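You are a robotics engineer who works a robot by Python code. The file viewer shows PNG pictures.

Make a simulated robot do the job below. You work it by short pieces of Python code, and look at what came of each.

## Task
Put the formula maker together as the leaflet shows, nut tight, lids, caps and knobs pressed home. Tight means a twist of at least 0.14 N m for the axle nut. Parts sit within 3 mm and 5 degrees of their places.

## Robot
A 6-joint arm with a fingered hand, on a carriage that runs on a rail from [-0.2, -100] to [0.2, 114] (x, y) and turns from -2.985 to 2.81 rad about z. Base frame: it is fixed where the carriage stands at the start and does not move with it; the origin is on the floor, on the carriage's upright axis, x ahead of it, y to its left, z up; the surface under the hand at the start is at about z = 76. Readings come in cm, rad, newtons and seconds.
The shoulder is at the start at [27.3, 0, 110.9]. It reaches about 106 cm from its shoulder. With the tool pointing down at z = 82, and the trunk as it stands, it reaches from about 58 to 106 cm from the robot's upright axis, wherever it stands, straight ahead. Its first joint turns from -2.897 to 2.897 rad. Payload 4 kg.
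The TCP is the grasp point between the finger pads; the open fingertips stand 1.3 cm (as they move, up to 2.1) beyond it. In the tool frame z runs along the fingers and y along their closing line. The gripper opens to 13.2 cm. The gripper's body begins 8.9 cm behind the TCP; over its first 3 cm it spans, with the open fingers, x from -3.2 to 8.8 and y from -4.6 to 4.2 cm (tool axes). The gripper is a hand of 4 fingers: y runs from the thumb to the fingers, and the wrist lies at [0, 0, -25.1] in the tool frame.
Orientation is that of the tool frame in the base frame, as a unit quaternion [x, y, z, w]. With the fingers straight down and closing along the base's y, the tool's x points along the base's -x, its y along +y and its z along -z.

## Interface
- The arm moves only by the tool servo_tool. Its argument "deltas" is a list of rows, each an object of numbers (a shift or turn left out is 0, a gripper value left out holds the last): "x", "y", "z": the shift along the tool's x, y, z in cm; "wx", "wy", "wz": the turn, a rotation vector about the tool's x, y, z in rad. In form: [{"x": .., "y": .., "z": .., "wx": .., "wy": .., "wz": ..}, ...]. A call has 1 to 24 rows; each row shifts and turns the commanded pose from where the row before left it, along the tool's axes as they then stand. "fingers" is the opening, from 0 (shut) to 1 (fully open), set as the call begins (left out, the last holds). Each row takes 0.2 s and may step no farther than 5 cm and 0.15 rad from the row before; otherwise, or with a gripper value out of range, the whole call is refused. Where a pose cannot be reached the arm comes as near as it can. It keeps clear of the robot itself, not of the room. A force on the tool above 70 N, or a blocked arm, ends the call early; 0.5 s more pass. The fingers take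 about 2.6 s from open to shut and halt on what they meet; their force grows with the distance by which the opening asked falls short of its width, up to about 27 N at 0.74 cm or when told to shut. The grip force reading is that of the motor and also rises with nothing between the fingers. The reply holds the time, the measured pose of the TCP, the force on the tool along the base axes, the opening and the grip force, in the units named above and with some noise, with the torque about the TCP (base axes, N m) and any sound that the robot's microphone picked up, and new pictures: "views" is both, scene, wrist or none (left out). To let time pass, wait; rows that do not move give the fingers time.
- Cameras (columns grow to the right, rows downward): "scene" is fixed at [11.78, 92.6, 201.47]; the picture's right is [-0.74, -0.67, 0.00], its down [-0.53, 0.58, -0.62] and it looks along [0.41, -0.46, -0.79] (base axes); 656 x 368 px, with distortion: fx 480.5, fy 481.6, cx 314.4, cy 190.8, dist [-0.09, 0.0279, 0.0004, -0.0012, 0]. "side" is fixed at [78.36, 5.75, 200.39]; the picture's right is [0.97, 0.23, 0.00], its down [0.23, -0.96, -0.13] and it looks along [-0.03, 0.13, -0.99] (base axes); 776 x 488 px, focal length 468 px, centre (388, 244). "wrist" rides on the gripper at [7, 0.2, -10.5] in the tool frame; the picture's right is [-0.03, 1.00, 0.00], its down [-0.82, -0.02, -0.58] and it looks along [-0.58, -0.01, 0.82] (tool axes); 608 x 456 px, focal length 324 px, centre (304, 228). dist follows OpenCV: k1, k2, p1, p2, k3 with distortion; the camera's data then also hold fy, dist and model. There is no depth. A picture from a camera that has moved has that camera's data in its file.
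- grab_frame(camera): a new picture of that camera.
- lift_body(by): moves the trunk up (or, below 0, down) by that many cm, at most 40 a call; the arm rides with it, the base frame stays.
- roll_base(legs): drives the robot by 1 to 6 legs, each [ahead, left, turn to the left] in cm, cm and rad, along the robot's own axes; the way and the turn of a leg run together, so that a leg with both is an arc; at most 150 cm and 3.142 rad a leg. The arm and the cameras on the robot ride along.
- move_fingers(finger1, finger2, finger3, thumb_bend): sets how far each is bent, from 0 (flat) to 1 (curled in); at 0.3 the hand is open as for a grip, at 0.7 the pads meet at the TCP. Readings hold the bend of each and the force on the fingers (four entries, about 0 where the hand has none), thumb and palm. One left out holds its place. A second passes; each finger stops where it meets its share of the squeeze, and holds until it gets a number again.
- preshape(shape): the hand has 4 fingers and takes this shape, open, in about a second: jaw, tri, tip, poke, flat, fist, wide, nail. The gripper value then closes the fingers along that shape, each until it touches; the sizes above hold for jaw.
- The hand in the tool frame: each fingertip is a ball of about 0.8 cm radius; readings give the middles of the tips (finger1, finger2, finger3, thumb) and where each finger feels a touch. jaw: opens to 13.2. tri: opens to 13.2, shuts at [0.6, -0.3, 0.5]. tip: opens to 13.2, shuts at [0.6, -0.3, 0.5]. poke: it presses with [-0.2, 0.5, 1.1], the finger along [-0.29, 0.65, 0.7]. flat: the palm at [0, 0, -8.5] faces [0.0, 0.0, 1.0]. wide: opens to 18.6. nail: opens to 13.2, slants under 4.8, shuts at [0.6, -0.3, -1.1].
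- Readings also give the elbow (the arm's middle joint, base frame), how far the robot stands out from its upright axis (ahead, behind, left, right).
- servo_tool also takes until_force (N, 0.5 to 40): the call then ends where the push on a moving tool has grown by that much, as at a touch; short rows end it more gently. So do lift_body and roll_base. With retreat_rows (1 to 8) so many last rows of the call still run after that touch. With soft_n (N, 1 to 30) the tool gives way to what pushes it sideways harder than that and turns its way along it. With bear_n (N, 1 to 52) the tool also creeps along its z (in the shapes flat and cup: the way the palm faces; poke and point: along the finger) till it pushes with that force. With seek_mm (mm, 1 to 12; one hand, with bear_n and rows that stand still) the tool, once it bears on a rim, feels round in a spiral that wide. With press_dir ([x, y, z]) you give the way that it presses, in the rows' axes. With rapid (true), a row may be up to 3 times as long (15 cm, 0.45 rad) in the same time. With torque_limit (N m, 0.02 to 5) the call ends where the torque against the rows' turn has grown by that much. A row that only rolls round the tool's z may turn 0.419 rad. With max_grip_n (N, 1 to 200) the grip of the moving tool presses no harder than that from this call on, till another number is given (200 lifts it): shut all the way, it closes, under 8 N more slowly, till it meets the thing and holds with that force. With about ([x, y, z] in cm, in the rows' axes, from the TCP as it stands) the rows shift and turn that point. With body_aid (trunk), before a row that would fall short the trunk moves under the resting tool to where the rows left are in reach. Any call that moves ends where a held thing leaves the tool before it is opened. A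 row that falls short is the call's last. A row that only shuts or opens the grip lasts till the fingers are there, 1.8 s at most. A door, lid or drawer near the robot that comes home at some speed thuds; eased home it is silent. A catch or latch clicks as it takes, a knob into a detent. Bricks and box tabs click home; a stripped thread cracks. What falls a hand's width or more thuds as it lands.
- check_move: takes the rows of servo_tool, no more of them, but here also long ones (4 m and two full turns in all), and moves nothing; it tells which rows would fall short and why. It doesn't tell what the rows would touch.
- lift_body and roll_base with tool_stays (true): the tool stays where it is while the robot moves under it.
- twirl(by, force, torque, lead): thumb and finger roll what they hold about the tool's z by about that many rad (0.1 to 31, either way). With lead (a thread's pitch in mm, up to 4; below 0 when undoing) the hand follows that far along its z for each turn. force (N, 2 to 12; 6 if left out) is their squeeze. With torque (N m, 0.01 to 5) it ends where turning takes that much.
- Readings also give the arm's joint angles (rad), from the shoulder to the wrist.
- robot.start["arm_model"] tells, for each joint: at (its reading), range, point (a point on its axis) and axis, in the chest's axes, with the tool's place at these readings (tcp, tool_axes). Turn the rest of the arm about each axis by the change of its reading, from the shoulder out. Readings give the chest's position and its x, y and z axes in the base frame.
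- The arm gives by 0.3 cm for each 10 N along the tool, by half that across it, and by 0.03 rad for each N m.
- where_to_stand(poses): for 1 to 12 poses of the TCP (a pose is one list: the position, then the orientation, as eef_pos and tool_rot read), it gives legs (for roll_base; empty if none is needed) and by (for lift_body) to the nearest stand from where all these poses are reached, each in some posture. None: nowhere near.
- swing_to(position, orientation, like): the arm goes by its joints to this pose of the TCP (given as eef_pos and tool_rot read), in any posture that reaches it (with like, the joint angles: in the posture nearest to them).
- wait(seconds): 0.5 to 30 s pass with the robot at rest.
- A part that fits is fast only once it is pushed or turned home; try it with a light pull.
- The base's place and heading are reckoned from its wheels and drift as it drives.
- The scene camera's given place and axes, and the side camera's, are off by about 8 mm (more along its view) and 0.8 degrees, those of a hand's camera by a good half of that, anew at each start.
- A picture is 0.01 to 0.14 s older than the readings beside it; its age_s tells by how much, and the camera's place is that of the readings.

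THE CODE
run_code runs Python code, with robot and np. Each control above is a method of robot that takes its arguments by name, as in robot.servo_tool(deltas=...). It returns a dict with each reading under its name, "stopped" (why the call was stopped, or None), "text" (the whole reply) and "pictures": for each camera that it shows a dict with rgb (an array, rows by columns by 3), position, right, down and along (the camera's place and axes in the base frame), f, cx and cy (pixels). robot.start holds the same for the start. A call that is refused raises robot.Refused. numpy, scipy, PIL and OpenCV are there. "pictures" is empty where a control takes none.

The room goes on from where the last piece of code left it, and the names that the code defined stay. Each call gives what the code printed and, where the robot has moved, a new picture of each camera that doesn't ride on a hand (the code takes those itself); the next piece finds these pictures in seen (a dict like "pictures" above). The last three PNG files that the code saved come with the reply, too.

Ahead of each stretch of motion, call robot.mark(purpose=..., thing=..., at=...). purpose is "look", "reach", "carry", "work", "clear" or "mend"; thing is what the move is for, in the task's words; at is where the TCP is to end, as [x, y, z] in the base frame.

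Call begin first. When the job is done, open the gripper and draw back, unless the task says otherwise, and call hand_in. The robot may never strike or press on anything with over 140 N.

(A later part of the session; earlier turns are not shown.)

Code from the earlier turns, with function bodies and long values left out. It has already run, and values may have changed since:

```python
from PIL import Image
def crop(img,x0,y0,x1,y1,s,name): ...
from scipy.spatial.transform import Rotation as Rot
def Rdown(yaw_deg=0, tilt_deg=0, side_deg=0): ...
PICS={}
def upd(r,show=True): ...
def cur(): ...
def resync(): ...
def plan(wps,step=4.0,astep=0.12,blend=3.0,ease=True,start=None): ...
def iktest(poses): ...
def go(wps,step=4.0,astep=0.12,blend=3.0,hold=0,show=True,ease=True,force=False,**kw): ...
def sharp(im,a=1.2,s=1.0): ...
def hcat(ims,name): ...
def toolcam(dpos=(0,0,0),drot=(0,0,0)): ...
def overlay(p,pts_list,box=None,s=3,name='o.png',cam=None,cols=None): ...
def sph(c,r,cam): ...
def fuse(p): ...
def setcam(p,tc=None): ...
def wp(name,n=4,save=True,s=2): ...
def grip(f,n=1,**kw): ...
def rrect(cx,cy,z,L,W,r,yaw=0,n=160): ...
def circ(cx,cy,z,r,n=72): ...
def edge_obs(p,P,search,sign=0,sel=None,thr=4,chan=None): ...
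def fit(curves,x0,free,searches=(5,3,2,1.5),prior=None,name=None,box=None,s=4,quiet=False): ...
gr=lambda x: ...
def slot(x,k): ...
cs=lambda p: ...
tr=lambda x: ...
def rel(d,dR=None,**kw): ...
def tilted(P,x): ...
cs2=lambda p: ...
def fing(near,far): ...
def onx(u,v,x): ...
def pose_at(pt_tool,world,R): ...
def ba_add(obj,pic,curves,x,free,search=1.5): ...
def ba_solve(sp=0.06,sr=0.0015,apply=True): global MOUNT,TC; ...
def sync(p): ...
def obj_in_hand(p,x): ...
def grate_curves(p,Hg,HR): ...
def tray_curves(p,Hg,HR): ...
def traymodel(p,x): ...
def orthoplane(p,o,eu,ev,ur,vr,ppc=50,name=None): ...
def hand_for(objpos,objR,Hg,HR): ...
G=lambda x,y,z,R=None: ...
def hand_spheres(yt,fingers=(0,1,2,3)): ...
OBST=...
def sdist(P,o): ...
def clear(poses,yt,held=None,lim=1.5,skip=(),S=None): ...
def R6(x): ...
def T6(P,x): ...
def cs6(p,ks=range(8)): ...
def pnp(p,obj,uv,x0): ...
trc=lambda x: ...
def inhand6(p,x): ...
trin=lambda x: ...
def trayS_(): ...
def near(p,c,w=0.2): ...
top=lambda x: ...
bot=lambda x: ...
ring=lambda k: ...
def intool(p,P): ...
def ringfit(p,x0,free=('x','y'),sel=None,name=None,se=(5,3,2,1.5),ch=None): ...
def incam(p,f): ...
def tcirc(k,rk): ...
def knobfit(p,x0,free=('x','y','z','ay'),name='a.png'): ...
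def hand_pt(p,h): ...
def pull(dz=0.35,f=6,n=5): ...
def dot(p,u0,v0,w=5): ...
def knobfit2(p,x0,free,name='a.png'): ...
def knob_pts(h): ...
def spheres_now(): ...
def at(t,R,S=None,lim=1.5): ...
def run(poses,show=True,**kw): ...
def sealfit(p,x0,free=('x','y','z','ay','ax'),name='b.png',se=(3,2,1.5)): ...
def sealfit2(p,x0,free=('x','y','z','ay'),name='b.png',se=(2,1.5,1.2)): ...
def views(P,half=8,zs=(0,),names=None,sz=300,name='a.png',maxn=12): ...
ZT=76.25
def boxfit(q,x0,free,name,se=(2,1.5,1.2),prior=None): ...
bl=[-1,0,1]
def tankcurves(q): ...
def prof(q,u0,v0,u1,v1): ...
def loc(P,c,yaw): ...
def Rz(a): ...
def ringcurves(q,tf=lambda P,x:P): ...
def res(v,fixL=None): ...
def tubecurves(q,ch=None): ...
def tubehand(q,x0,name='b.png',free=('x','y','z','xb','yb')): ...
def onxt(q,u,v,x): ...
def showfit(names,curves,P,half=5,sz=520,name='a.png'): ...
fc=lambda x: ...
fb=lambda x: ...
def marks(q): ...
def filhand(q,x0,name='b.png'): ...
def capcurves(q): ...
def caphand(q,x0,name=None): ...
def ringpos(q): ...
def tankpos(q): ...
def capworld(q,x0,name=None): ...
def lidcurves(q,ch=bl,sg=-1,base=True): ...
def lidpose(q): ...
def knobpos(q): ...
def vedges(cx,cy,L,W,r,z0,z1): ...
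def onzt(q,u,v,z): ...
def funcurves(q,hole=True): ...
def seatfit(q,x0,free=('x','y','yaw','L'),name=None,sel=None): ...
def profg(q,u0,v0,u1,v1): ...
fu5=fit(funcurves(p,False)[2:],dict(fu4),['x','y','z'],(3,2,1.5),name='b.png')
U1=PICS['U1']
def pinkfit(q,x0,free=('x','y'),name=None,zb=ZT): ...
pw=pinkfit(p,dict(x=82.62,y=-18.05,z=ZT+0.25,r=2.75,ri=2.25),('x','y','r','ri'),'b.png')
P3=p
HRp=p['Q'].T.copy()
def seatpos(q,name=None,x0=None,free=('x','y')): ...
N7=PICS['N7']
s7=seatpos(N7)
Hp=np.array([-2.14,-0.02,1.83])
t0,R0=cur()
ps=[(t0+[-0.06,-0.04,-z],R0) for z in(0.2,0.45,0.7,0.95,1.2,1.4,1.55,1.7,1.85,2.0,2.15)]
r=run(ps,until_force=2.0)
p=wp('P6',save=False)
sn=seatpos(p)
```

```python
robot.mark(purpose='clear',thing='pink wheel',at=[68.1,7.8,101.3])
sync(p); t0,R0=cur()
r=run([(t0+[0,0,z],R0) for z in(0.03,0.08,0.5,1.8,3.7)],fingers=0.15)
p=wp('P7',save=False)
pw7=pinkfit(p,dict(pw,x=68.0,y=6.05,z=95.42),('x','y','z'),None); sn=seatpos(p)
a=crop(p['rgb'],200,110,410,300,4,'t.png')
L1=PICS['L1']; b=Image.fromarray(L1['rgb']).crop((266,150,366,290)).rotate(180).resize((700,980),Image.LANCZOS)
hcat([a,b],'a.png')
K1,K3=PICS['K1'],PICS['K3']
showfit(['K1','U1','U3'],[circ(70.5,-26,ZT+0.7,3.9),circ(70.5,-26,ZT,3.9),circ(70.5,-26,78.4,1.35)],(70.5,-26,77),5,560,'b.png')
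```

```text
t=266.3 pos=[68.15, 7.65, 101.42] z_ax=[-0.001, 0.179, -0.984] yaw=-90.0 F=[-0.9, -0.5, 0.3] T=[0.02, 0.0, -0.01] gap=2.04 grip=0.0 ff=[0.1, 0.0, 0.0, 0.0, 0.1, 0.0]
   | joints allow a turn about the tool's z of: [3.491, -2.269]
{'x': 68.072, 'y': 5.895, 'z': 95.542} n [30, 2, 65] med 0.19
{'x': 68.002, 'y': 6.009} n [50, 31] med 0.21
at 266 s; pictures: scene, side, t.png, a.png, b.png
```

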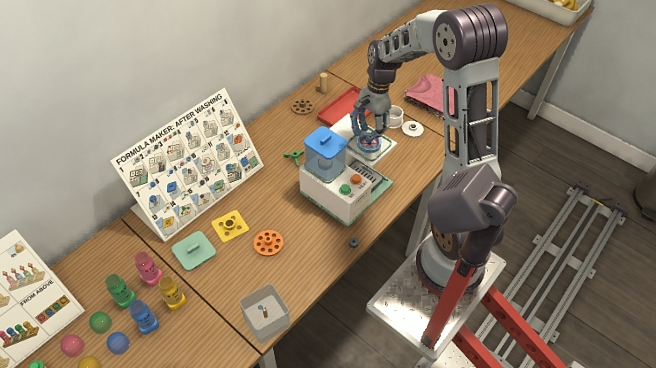

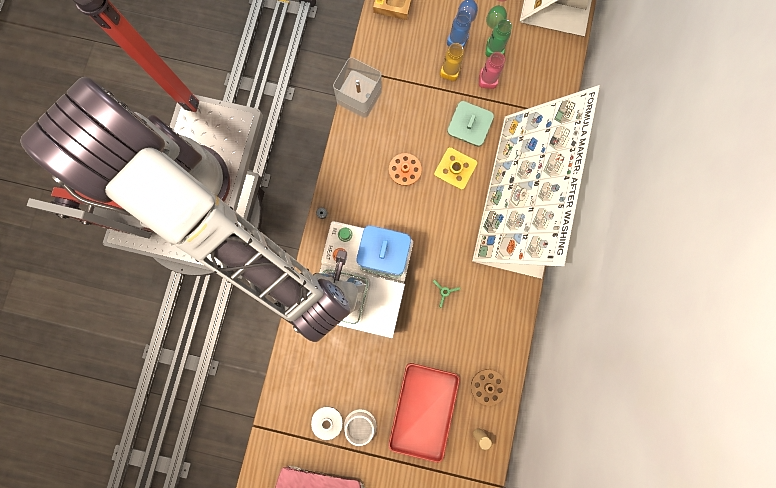

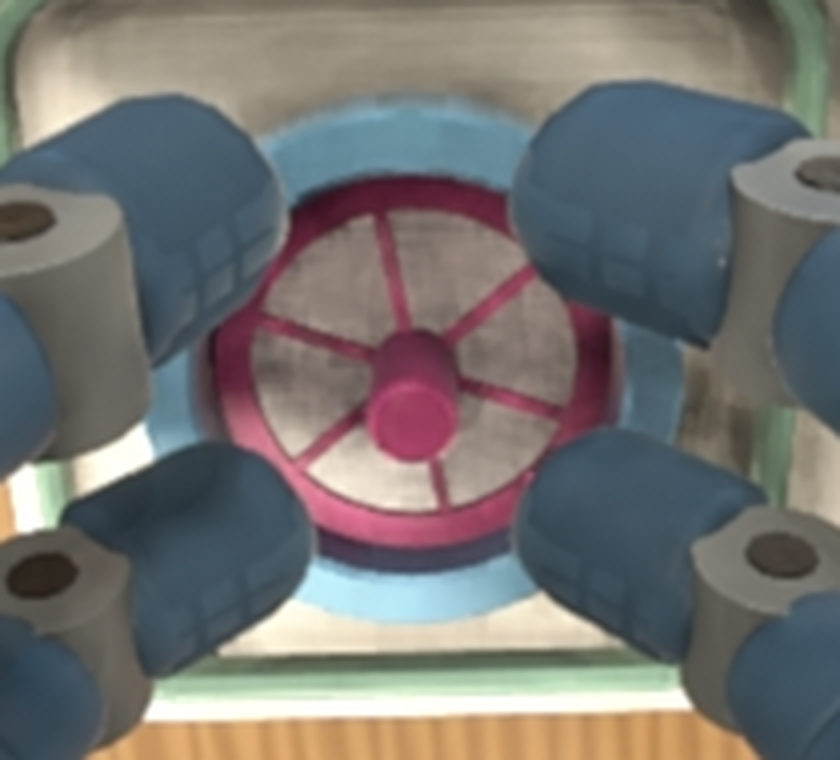

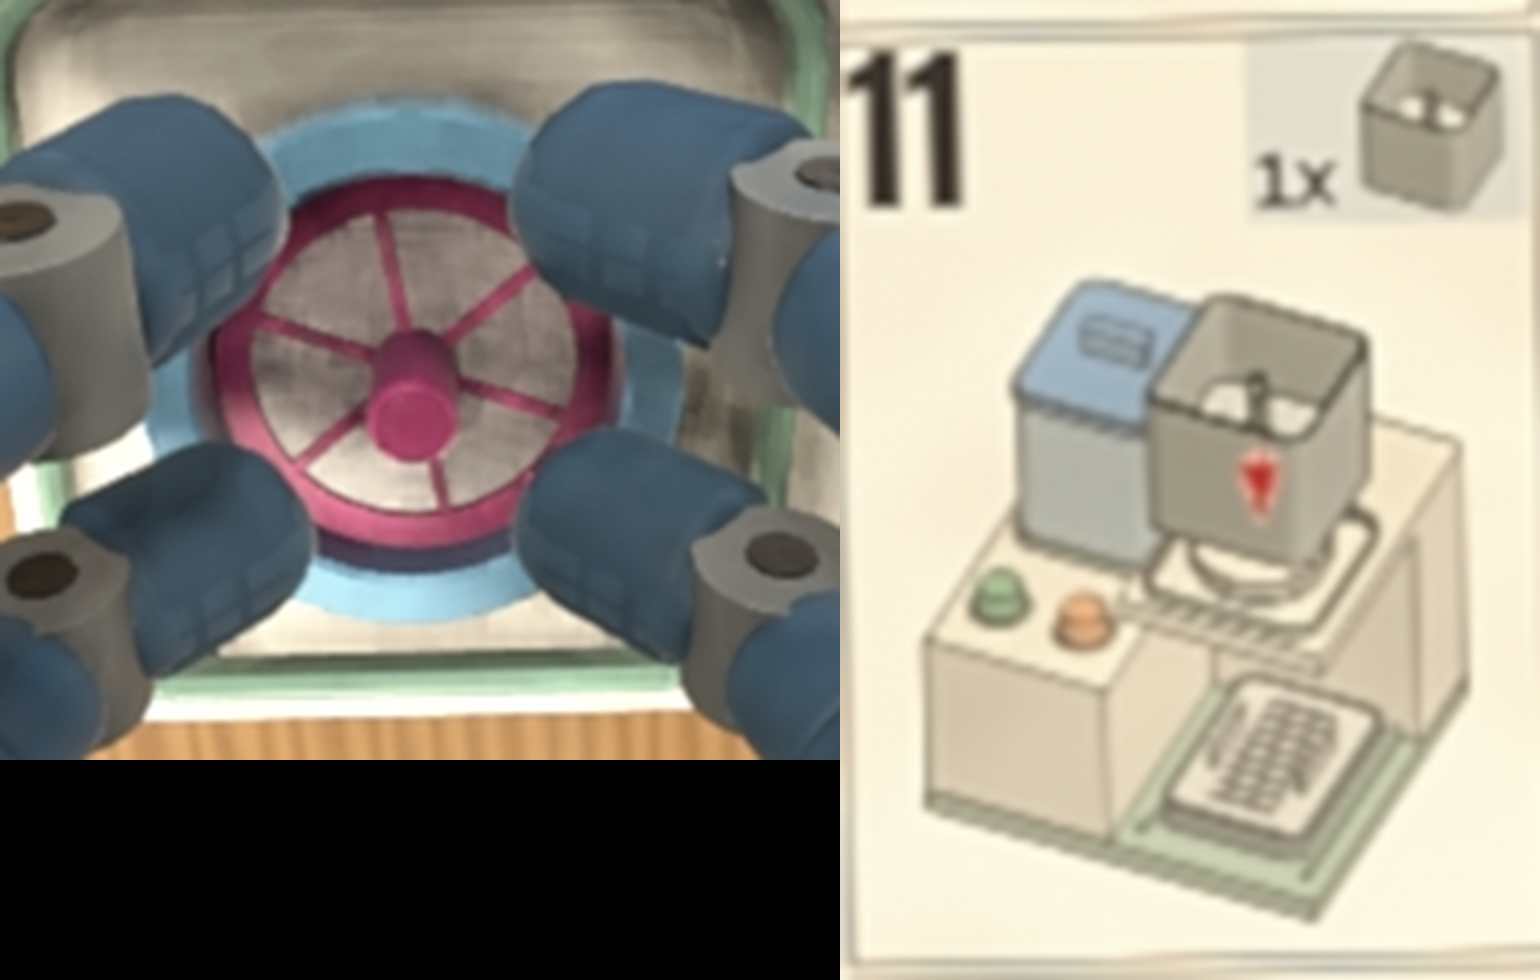

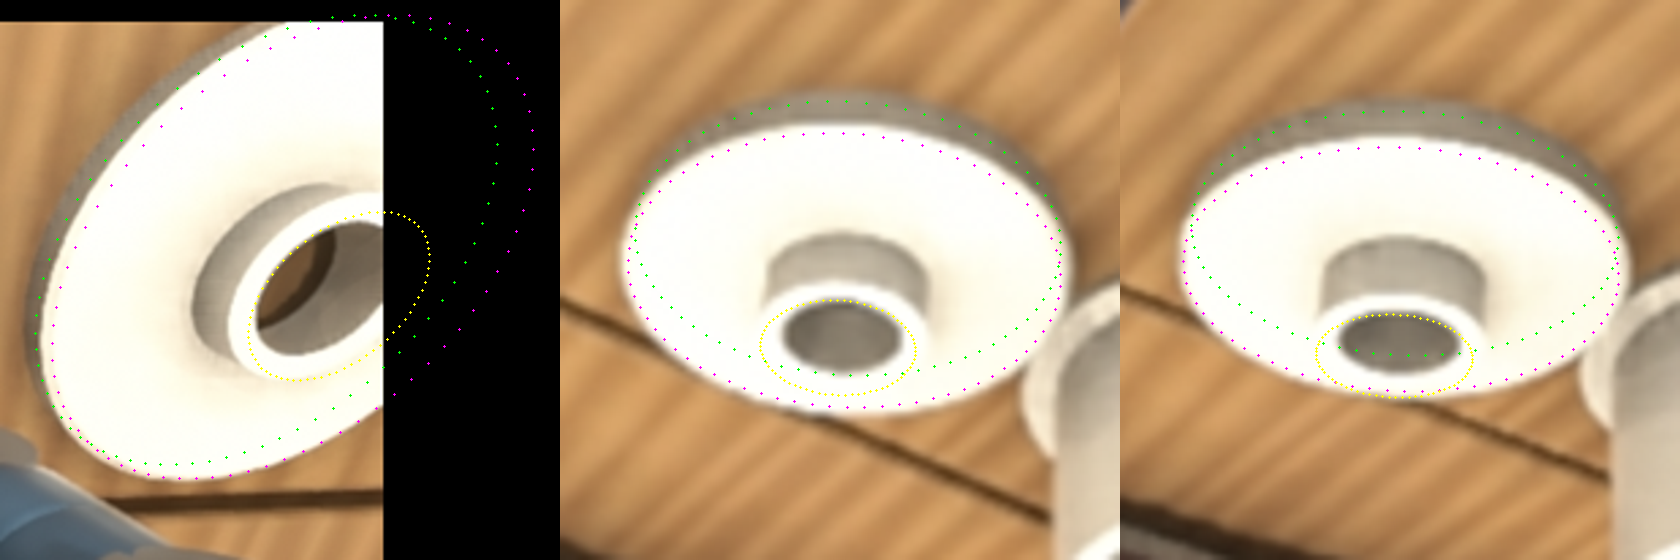

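```python
OBST['funnel']=('c',(68.02,6.07),3.67,96.55); OBST['stem']=('c',(68.02,6.05),0.6,97.4)
sync(p)
R=Rdown(-5)
W=[((68.6,-5,101),Rdown(-65,-6)),((70.2,-21,92),Rdown(-15)),((70.5,-25.85,82.8),R)]
kw=dict(step=[3.5,4,3],astep=0.14,blend=[4,4])
P=plan(W,**kw); b=clear(P,2.4,lim=3); print(iktest(P)[0]); at(np.array([70.5,-25.85,78.3]),R,S=hand_spheres(2.2),lim=2.5)
assert all(v[0]>1.2 for k,v in b.items() if k!='table')
robot.mark(purpose='reach',thing='white funnel cover',at=[70.5,-25.85,78.3])
r=go(W,fingers=0.22,**kw)
p=wp('W1')
```

```text
clearance 15 rows {'stem': (2.85, 0, [-1.8, -2.4, 0.5]), 'cup': (2.41, 14, [-1.8, 2.4, 0.5]), 'cover': (2.9, 14, [1.8, 2.4, 0.5])}
8.413508595184209e-11
{'table': (0.73, [1.8, 2.2, 0.5]), 'cup': (1.99, [-1.8, 2.7, -0.1]), 'cover': (-1.6, [1.8, 2.2, 0.5]), 'cupfoot': (2.09, [-1.8, 2.2, 0.5])}
t=269.6 pos=[70.91, -25.78, 82.53] z_ax=[-0.0, -0.002, -1.0] yaw=-4.8 F=[0.0, 0.1, -0.2] T=[-0.01, 0.0, 0.04] gap=2.9 grip=0.1 ff=[0.1, 0.0, 0.1, 0.1, 0.0, 0.0]
   | joints allow a turn about the tool's z of: [5.236, -0.524]
at 270 s; pictures: scene, side, W1.png
```

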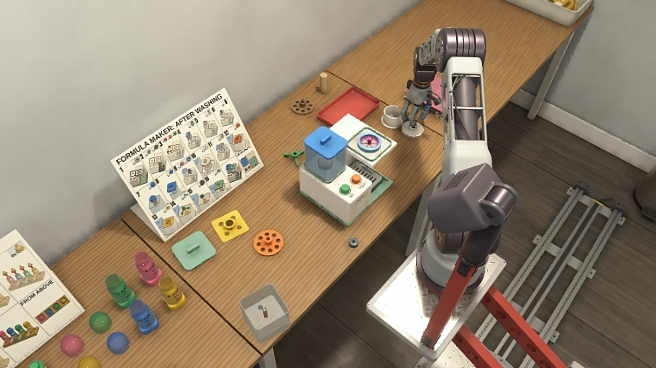

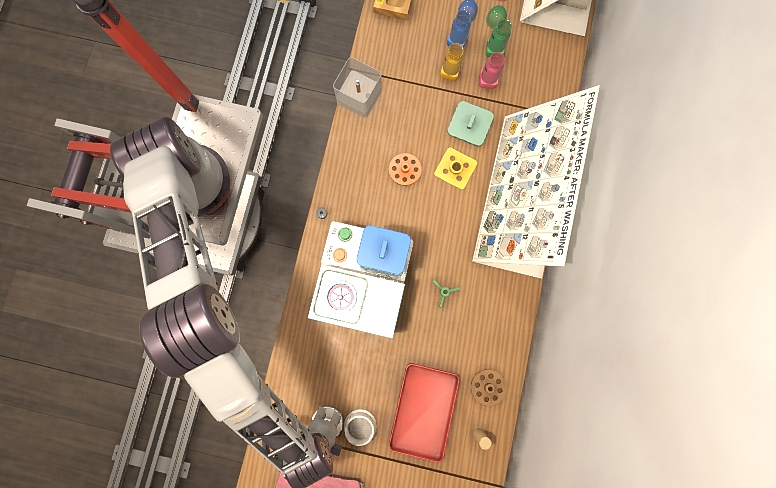

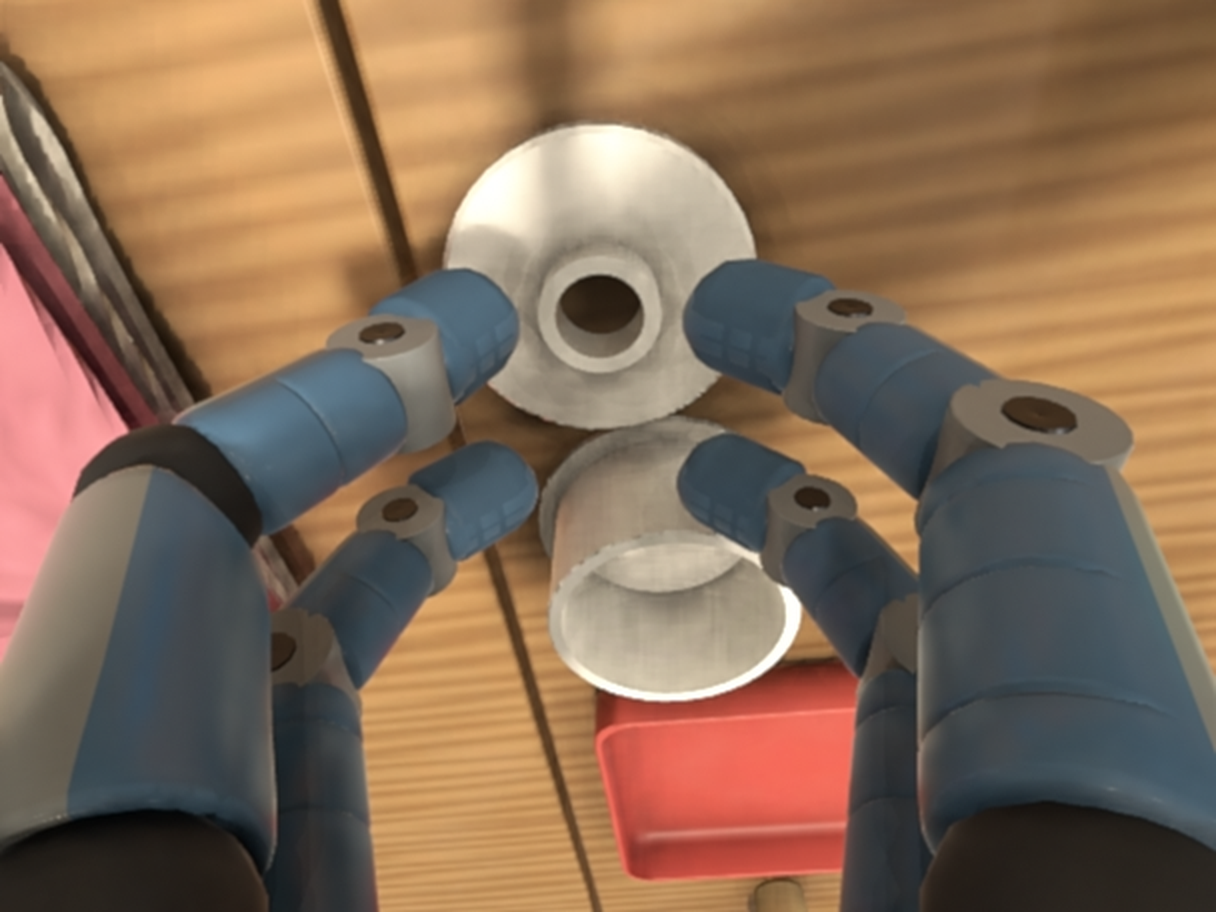

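```python
def covcurves(q,outer=True,hubo=False):
    c=[dict(p=q,f=lambda x:circ(x['x'],x['y'],x['zh'],x['ri']),sign=1,thr=3)]
    if outer: c+=[dict(p=q,f=lambda x:circ(x['x'],x['y'],x['z'],x['r']),chan=bl,sign=-1,sel=near(q,-1,-0.1),thr=4),
       dict(p=q,f=lambda x:circ(x['x'],x['y'],x['z']-x['h'],x['r']),chan=bl,sign=-1,sel=near(q,1,0.4),thr=4)]
    if hubo: c+=[dict(p=q,f=lambda x:circ(x['x'],x['y'],x['zh'],x['ro']),sign=-1,thr=2)]
    return c
U3=PICS['U3']
cv=fit(covcurves(p,hubo=True)+covcurves(U1)+covcurves(U3)+covcurves(K1),dict(x=70.5,y=-25.85,z=77.0,h=0.75,r=4.05,zh=78.2,ri=1.05,ro=1.47),['x','y','z','h','r','zh','ri','ro'],(5,3,2,1.5))
cv1=fit(covcurves(p,hubo=True),cv,['x','y'],(4,3,2,1.5),name='b.png')
```

```text
{'x': 70.467, 'y': -25.809, 'z': 77.116, 'h': 0.963, 'r': 3.972, 'zh': 78.264, 'ri': 1.055, 'ro': 1.485} n [72, 3, 19, 67, 72, 38, 27, 72, 34, 27, 26, 14, 9] med 0.22
{'x': 70.472, 'y': -25.807} n [72, 3, 18, 67] med 0.13
at 270 s; pictures: b.png
```

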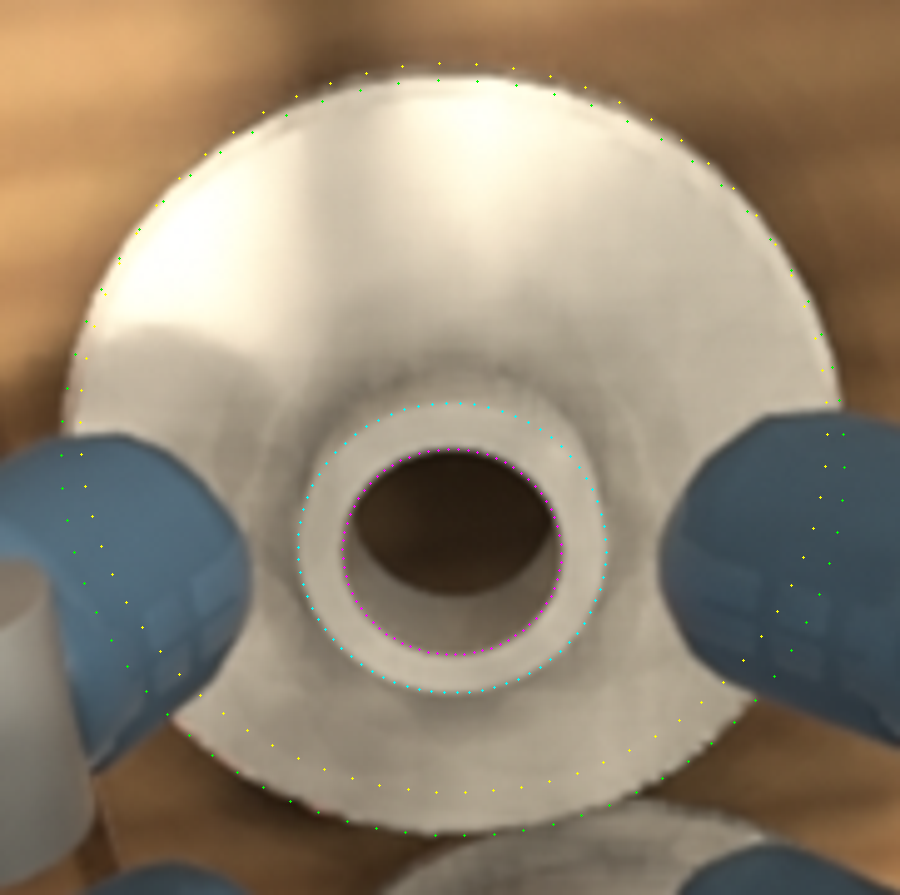

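```python
sync(p); W1=p
r=go([((70.47,-25.81,78.75),R)],step=1.6,fingers=0.19)
p=wp('W2',save=False)
cv2=fit(covcurves(p,hubo=True),cv1,['x','y','zh'],(6,4,2,1.5),name='b.png')
h=intool(p,(cv2['x'],cv2['y'],cv2['zh'])); print(h)
if abs(h[0])<0.45 and abs(h[1])<0.45 and 0.1<h[2]<0.9:
    r=robot.servo_tool(deltas=[dict(x=float(h[0]),y=float(h[1]),z=float(h[2]-0.08))]+[{}]*6,fingers=0.0,max_grip_n=6); upd(r); resync()
    print(r['fingertips'],r['touch']); p=wp('W3')
```

```text
t=270.6 pos=[70.17, -25.89, 78.81] z_ax=[-0.004, 0.004, -1.0] yaw=-4.8 F=[0.7, 0.3, -0.2] T=[0.0, -0.03, -0.01] gap=2.36 grip=0.1 ff=[0.1, 0.1, 0.1, 0.1, 0.1, 0.0]
   | joints allow a turn about the tool's z of: [5.236, -0.524]
{'x': 70.392, 'y': -25.825, 'zh': 78.289} n [72, 3, 16, 62] med 0.22
[-0.16  0.01  0.55]
t=272.3 pos=[70.43, -25.87, 78.29] z_ax=[-0.004, 0.004, -1.0] yaw=-4.8 F=[0.3, 0.3, 0.9] T=[0.01, -0.01, -0.01] gap=0.09 grip=3.9 ff=[5.7, 5.5, 4.2, 0.1, 4.7, 0.0]
   | mean force: [0.01, -0.21, 1.66] | touch: [[1.55, 0.42, 0.35], [-1.25, 0.71, 0.5], [-1.33, -0.46, 0.52], [1.5, -0.33, 0.42]] | joints allow a turn about the tool's z of: [5.236, -0.524]
[[1.72, 0.78, 0.36], [-1.73, 0.78, 0.53], [-1.86, -0.82, 0.51], [1.91, -0.58, 0.48]] [[1.55, 0.42, 0.35], [-1.25, 0.71, 0.5], [-1.33, -0.46, 0.52], [1.5, -0.33, 0.42]]
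at 272 s; pictures: scene, side, b.png, W3.png
```

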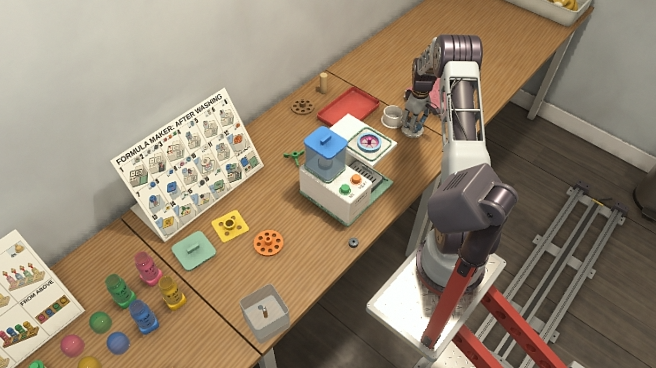

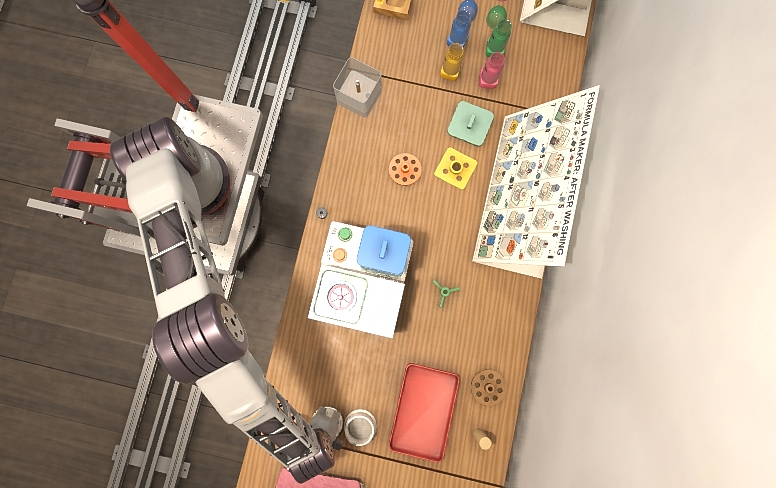

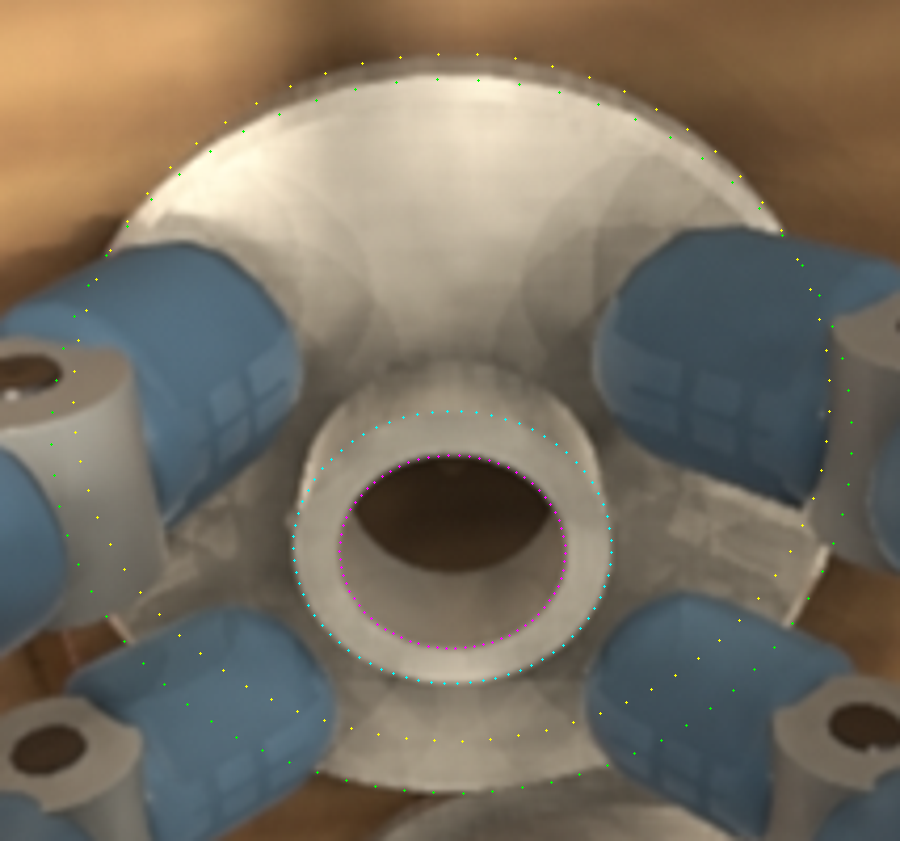

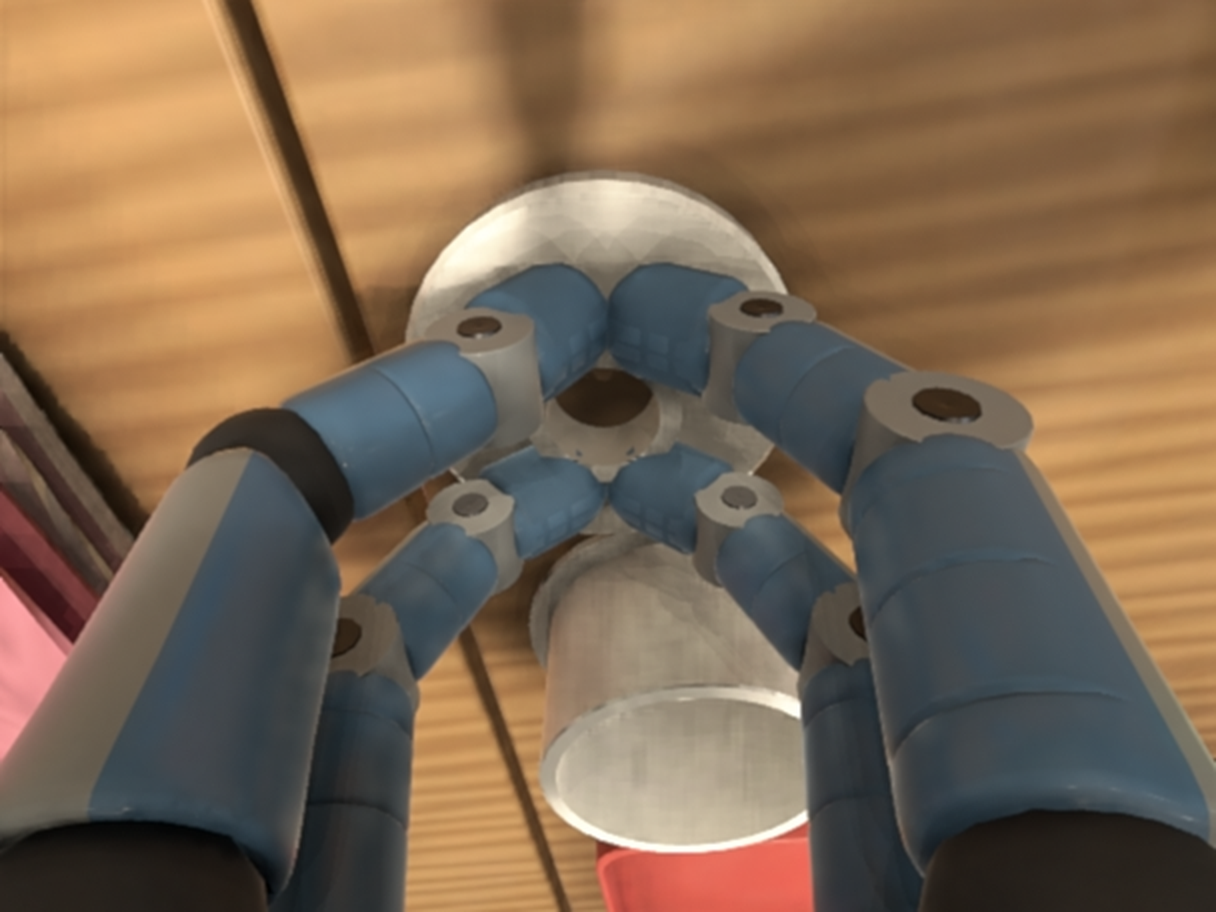

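```python
OBST.pop('cover',None); W3=p
cv3=fit([dict(p=p,f=lambda x:circ(x['x'],x['y'],x['z'],x['r']),sign=-1,sel=near(p,1,0.2),thr=4)],dict(cv1,r=4.0),['x','y'],(4,3,2,1.5))
cv3b=fit([dict(p=W1,f=lambda x:circ(x['x'],x['y'],x['z'],x['r']),sign=-1,sel=near(W1,1,0.2),thr=4)],dict(cv1,r=4.0),['x','y'],(4,3,2,1.5))
Hc=intool(p,(cv3['x']-(cv3b['x']-cv1['x']),cv3['y']-(cv3b['y']-cv1['y']),ZT)); print(Hc)
sync(p); t0,R0=cur()
robot.mark(purpose='carry',thing='white funnel cover',at=[68.0,6.05,98.1])
r=go([(t0+[-0.2,0,2.2],None)],step=0.9,ease=False)
print(r['touch'])
if all(t is not None and t[2]<0.9 for t in r['touch']):
    held=np.array([[3.7*np.cos(a),3.7*np.sin(a),1.7,0.35] for a in np.arange(8)*np.pi/4])
    R=Rdown(-5)
    W=[(t0+[-0.6,1.0,8],R),((68.5,-11,99),R),((68.0,3,102.5),R),((68.0,6.05,101.0),R)]
    kw=dict(step=[3,3.5,3.5,2.0],blend=[3,5,2.0])
    P=plan(W,**kw); b=clear(P,0.8,held=held,lim=3); print(iktest(P)[0])
    assert all(v[0]>0.7 for k,v in b.items() if k not in('table','cupfoot'))
    r=go(W,**kw); print(r['touch'])
p=wp('W4')
```

```text
{'x': 70.382, 'y': -25.788} n [27] med 0.22
{'x': 70.467, 'y': -25.798} n [31] med 0.15
[0.08 0.02 2.05]
t=273.4 pos=[70.24, -25.82, 80.51] z_ax=[-0.004, 0.004, -1.0] yaw=-4.8 F=[0.3, -0.4, 0.9] T=[-0.03, 0.01, -0.02] gap=0.11 grip=3.7 ff=[5.0, 5.3, 3.9, 0.0, 5.2, 0.0]
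   | touch: [[1.45, 0.33, 0.41], [-1.35, 0.65, 0.47], [-1.28, -0.5, 0.46], [1.44, -0.31, 0.44]] | joints allow a turn about the tool's z of: [5.236, -0.524]
[[1.45, 0.33, 0.41], [-1.35, 0.65, 0.47], [-1.28, -0.5, 0.46], [1.44, -0.31, 0.44]]
clearance 14 rows {'table': (2.9, 0, [-2.6, -2.6, 1.7]), 'cup': (1.08, 0, [-3.7, 0.0, 1.7]), 'cupfoot': (2.69, 0, [-3.7, 0.0, 1.7]), 'seat': (2.98, 9, [0.0, 3.7, 1.7]), 'funnel': (2.4, 13, [-2.6, 2.6, 1.7]), 'stem': (2.52, 11, [0.0, 3.7, 1.7])}
3.917228200012644e-14
t=276.5 pos=[68.2, 6.16, 101.11] z_ax=[0.002, -0.006, -1.0] yaw=-5.4 F=[0.6, -0.2, -0.3] T=[-0.04, -0.03, -0.01] gap=0.11 grip=3.8 ff=[5.0, 4.9, 3.9, 0.0, 5.2, 0.0]
   | touch: [[1.5, 0.41, 0.45], [-1.26, 0.72, 0.42], [-1.35, -0.51, 0.54], [1.45, -0.3, 0.41]] | joints allow a turn about the tool's z of: [4.887, -1.047]
[[1.5, 0.41, 0.45], [-1.26, 0.72, 0.42], [-1.35, -0.51, 0.54], [1.45, -0.3, 0.41]]
at 277 s; pictures: scene, side, W4.png
```

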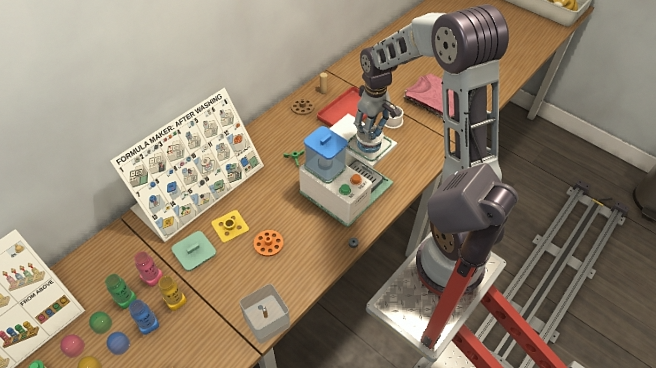

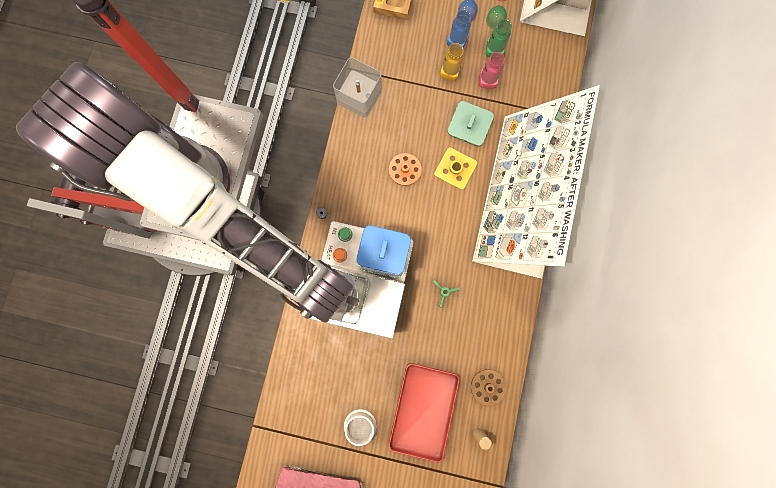

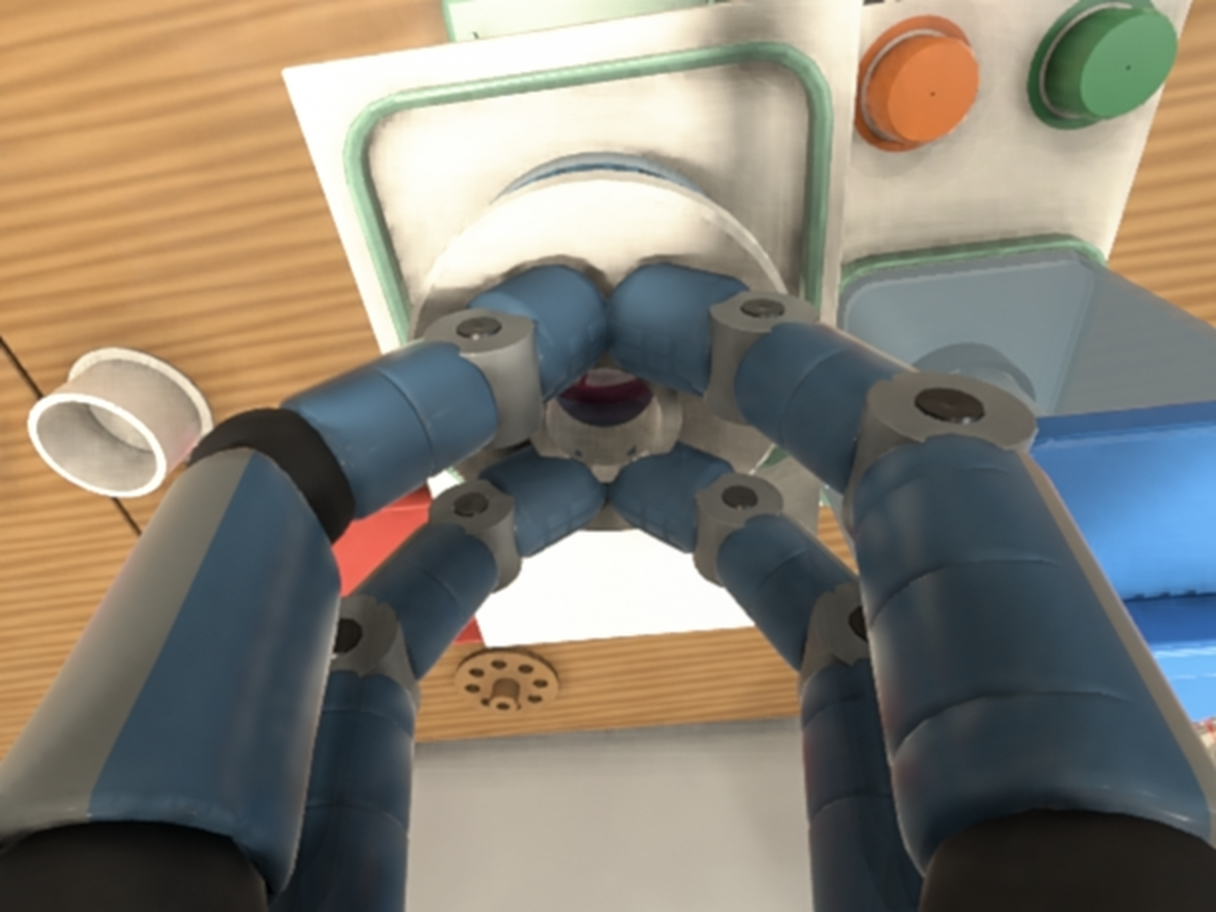

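```python
sn=seatpos(p,free=('x','y','L')); sn=seatpos(p)
fx=fit([dict(p=p,f=lambda x:circ(x['x'],x['y'],95.15,3.67),chan=bl,sign=-1,sel=near(p,1,0.8),thr=3)],dict(x=sn['x'],y=sn['y']),['x','y'],(4,3,2,1.5))
print(hand_pt(p,Hc))
a=overlay(p,[circ(sn['x']-0.03,sn['y']-0.02,95.15,3.67),circ(sn['x']-0.03,sn['y']-0.02,96.5,3.67),circ(Hc[0],Hc[1],2.05,3.97)@p['Q'].T+p['T'],circ(Hc[0],Hc[1],1.25,3.97)@p['Q'].T+p['T']],(190,60,420,290),3.8,None)
b=overlay(W3,[circ(Hc[0],Hc[1],2.05,3.97)@W3['Q'].T+W3['T'],circ(Hc[0],Hc[1],1.25,3.97)@W3['Q'].T+W3['T']],(190,60,420,290),3.8,None); hcat([a,b],'a.png')
```

```text
{'x': 68.111, 'y': 6.17, 'L': 10.808} n [40, 31] med 0.12
{'x': 68.107, 'y': 6.17} n [40, 31] med 0.13
{'x': 68.089, 'y': 6.128} n [15] med 0.12
[68.01  6.16 99.03]
at 277 s; pictures: a.png
```

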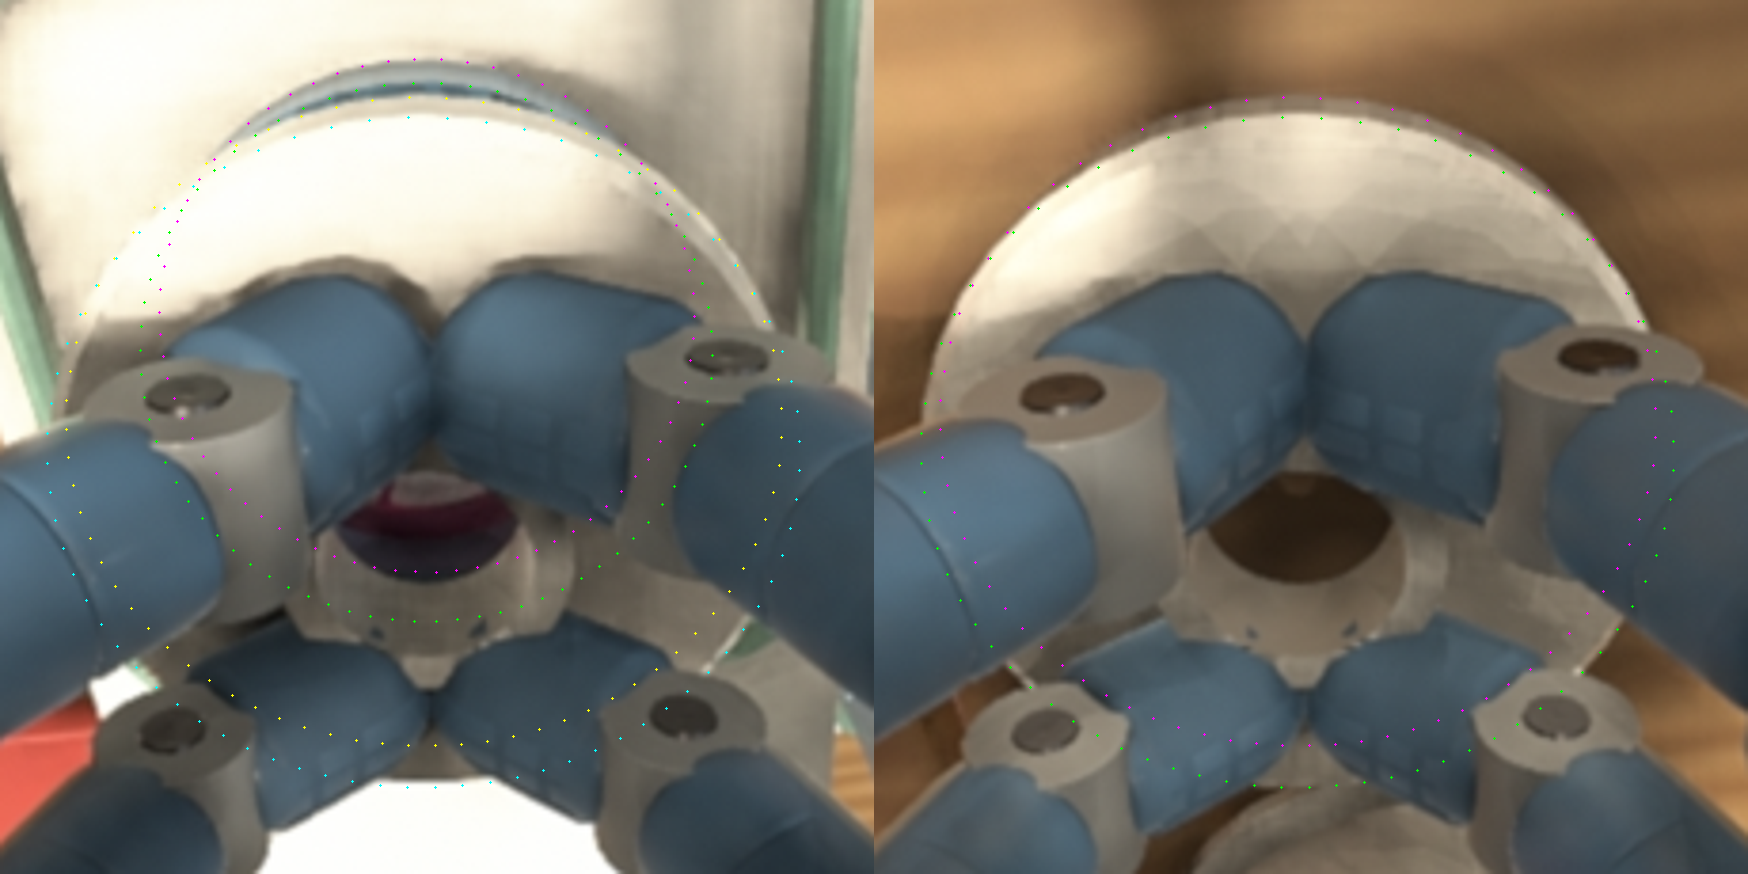

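```python
sync(p); t0,R0=cur()
r=go([(t0+[0.08,-0.03,-2.05],None)],step=0.8,ease=False)
p=wp('W5',save=False); sn=seatpos(p); c=hand_pt(p,Hc); print(c,Rot.from_matrix(p['Q']@W3['Q'].T).as_euler('xyz',degrees=True))
d=np.array([sn['x']-0.02-c[0],sn['y']-0.035-c[1],0]); print(d)
if np.linalg.norm(d)<0.35:
    sync(p); t0,R0=cur()
    robot.mark(purpose='work',thing='white funnel cover',at=[68.1,6.1,98.0])
    r=run([(t0+d+[0,0,-z],R0) for z in np.r_[0.12,0.27,0.42,0.57,np.arange(0.7,2.0,0.1)]],until_force=15)
    p=wp('W6',save=False); sn=seatpos(p); c=hand_pt(p,Hc); print(c)
overlay(p,[circ(Hc[0],Hc[1],2.05,3.97)@p['Q'].T+p['T'],circ(Hc[0],Hc[1],1.25,3.97)@p['Q'].T+p['T']],(140,30,470,310),3.8,'a.png')
```

```text
t=277.5 pos=[68.1, 6.06, 99.03] z_ax=[0.002, -0.004, -1.0] yaw=-5.4 F=[-0.2, -0.2, -1.4] T=[0.02, 0.03, 0.03] gap=0.11 grip=4.3 ff=[4.9, 4.9, 3.9, 0.1, 5.2, 0.1]
   | touch: [[1.46, 0.45, 0.38], [-1.31, 0.77, 0.49], [-1.27, -0.5, 0.52], [1.34, -0.34, 0.34]] | joints allow a turn about the tool's z of: [4.887, -1.047]
{'x': 68.047, 'y': 6.168} n [38, 31] med 0.28
[68.07  6.06 96.99] [-0.42 -0.34 -0.55]
[-0.04  0.07  0.  ]
t=280.9 pos=[68.09, 6.24, 98.0] z_ax=[-0.002, -0.006, -1.0] yaw=-5.3 F=[0.5, 0.1, 1.5] T=[-0.02, 0.06, 0.0] gap=0.12 grip=6.1 ff=[7.2, 5.9, 5.7, 0.0, 9.4, 0.1] STOP:stopped in row 15: the force on the tool changed by as much as was asked; the commanded pose now lies on the row's line, as far along as the tool got
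   | touch: [[1.51, 0.42, 0.37], [-1.25, 0.67, 0.35], [-1.38, -0.37, 0.3], [1.5, -0.35, 0.77]] | joints allow a turn about the tool's z of: [4.887, -1.047] | heard: snap | stopped in row 15: the force on the tool changed by as much as was asked; the commanded pose now lies on the row's line, as far along as the tool got
{'x': 68.039, 'y': 6.19} n [46, 31] med 0.25
[67.96  6.2  96.02]
at 281 s; pictures: scene, side, a.png
```

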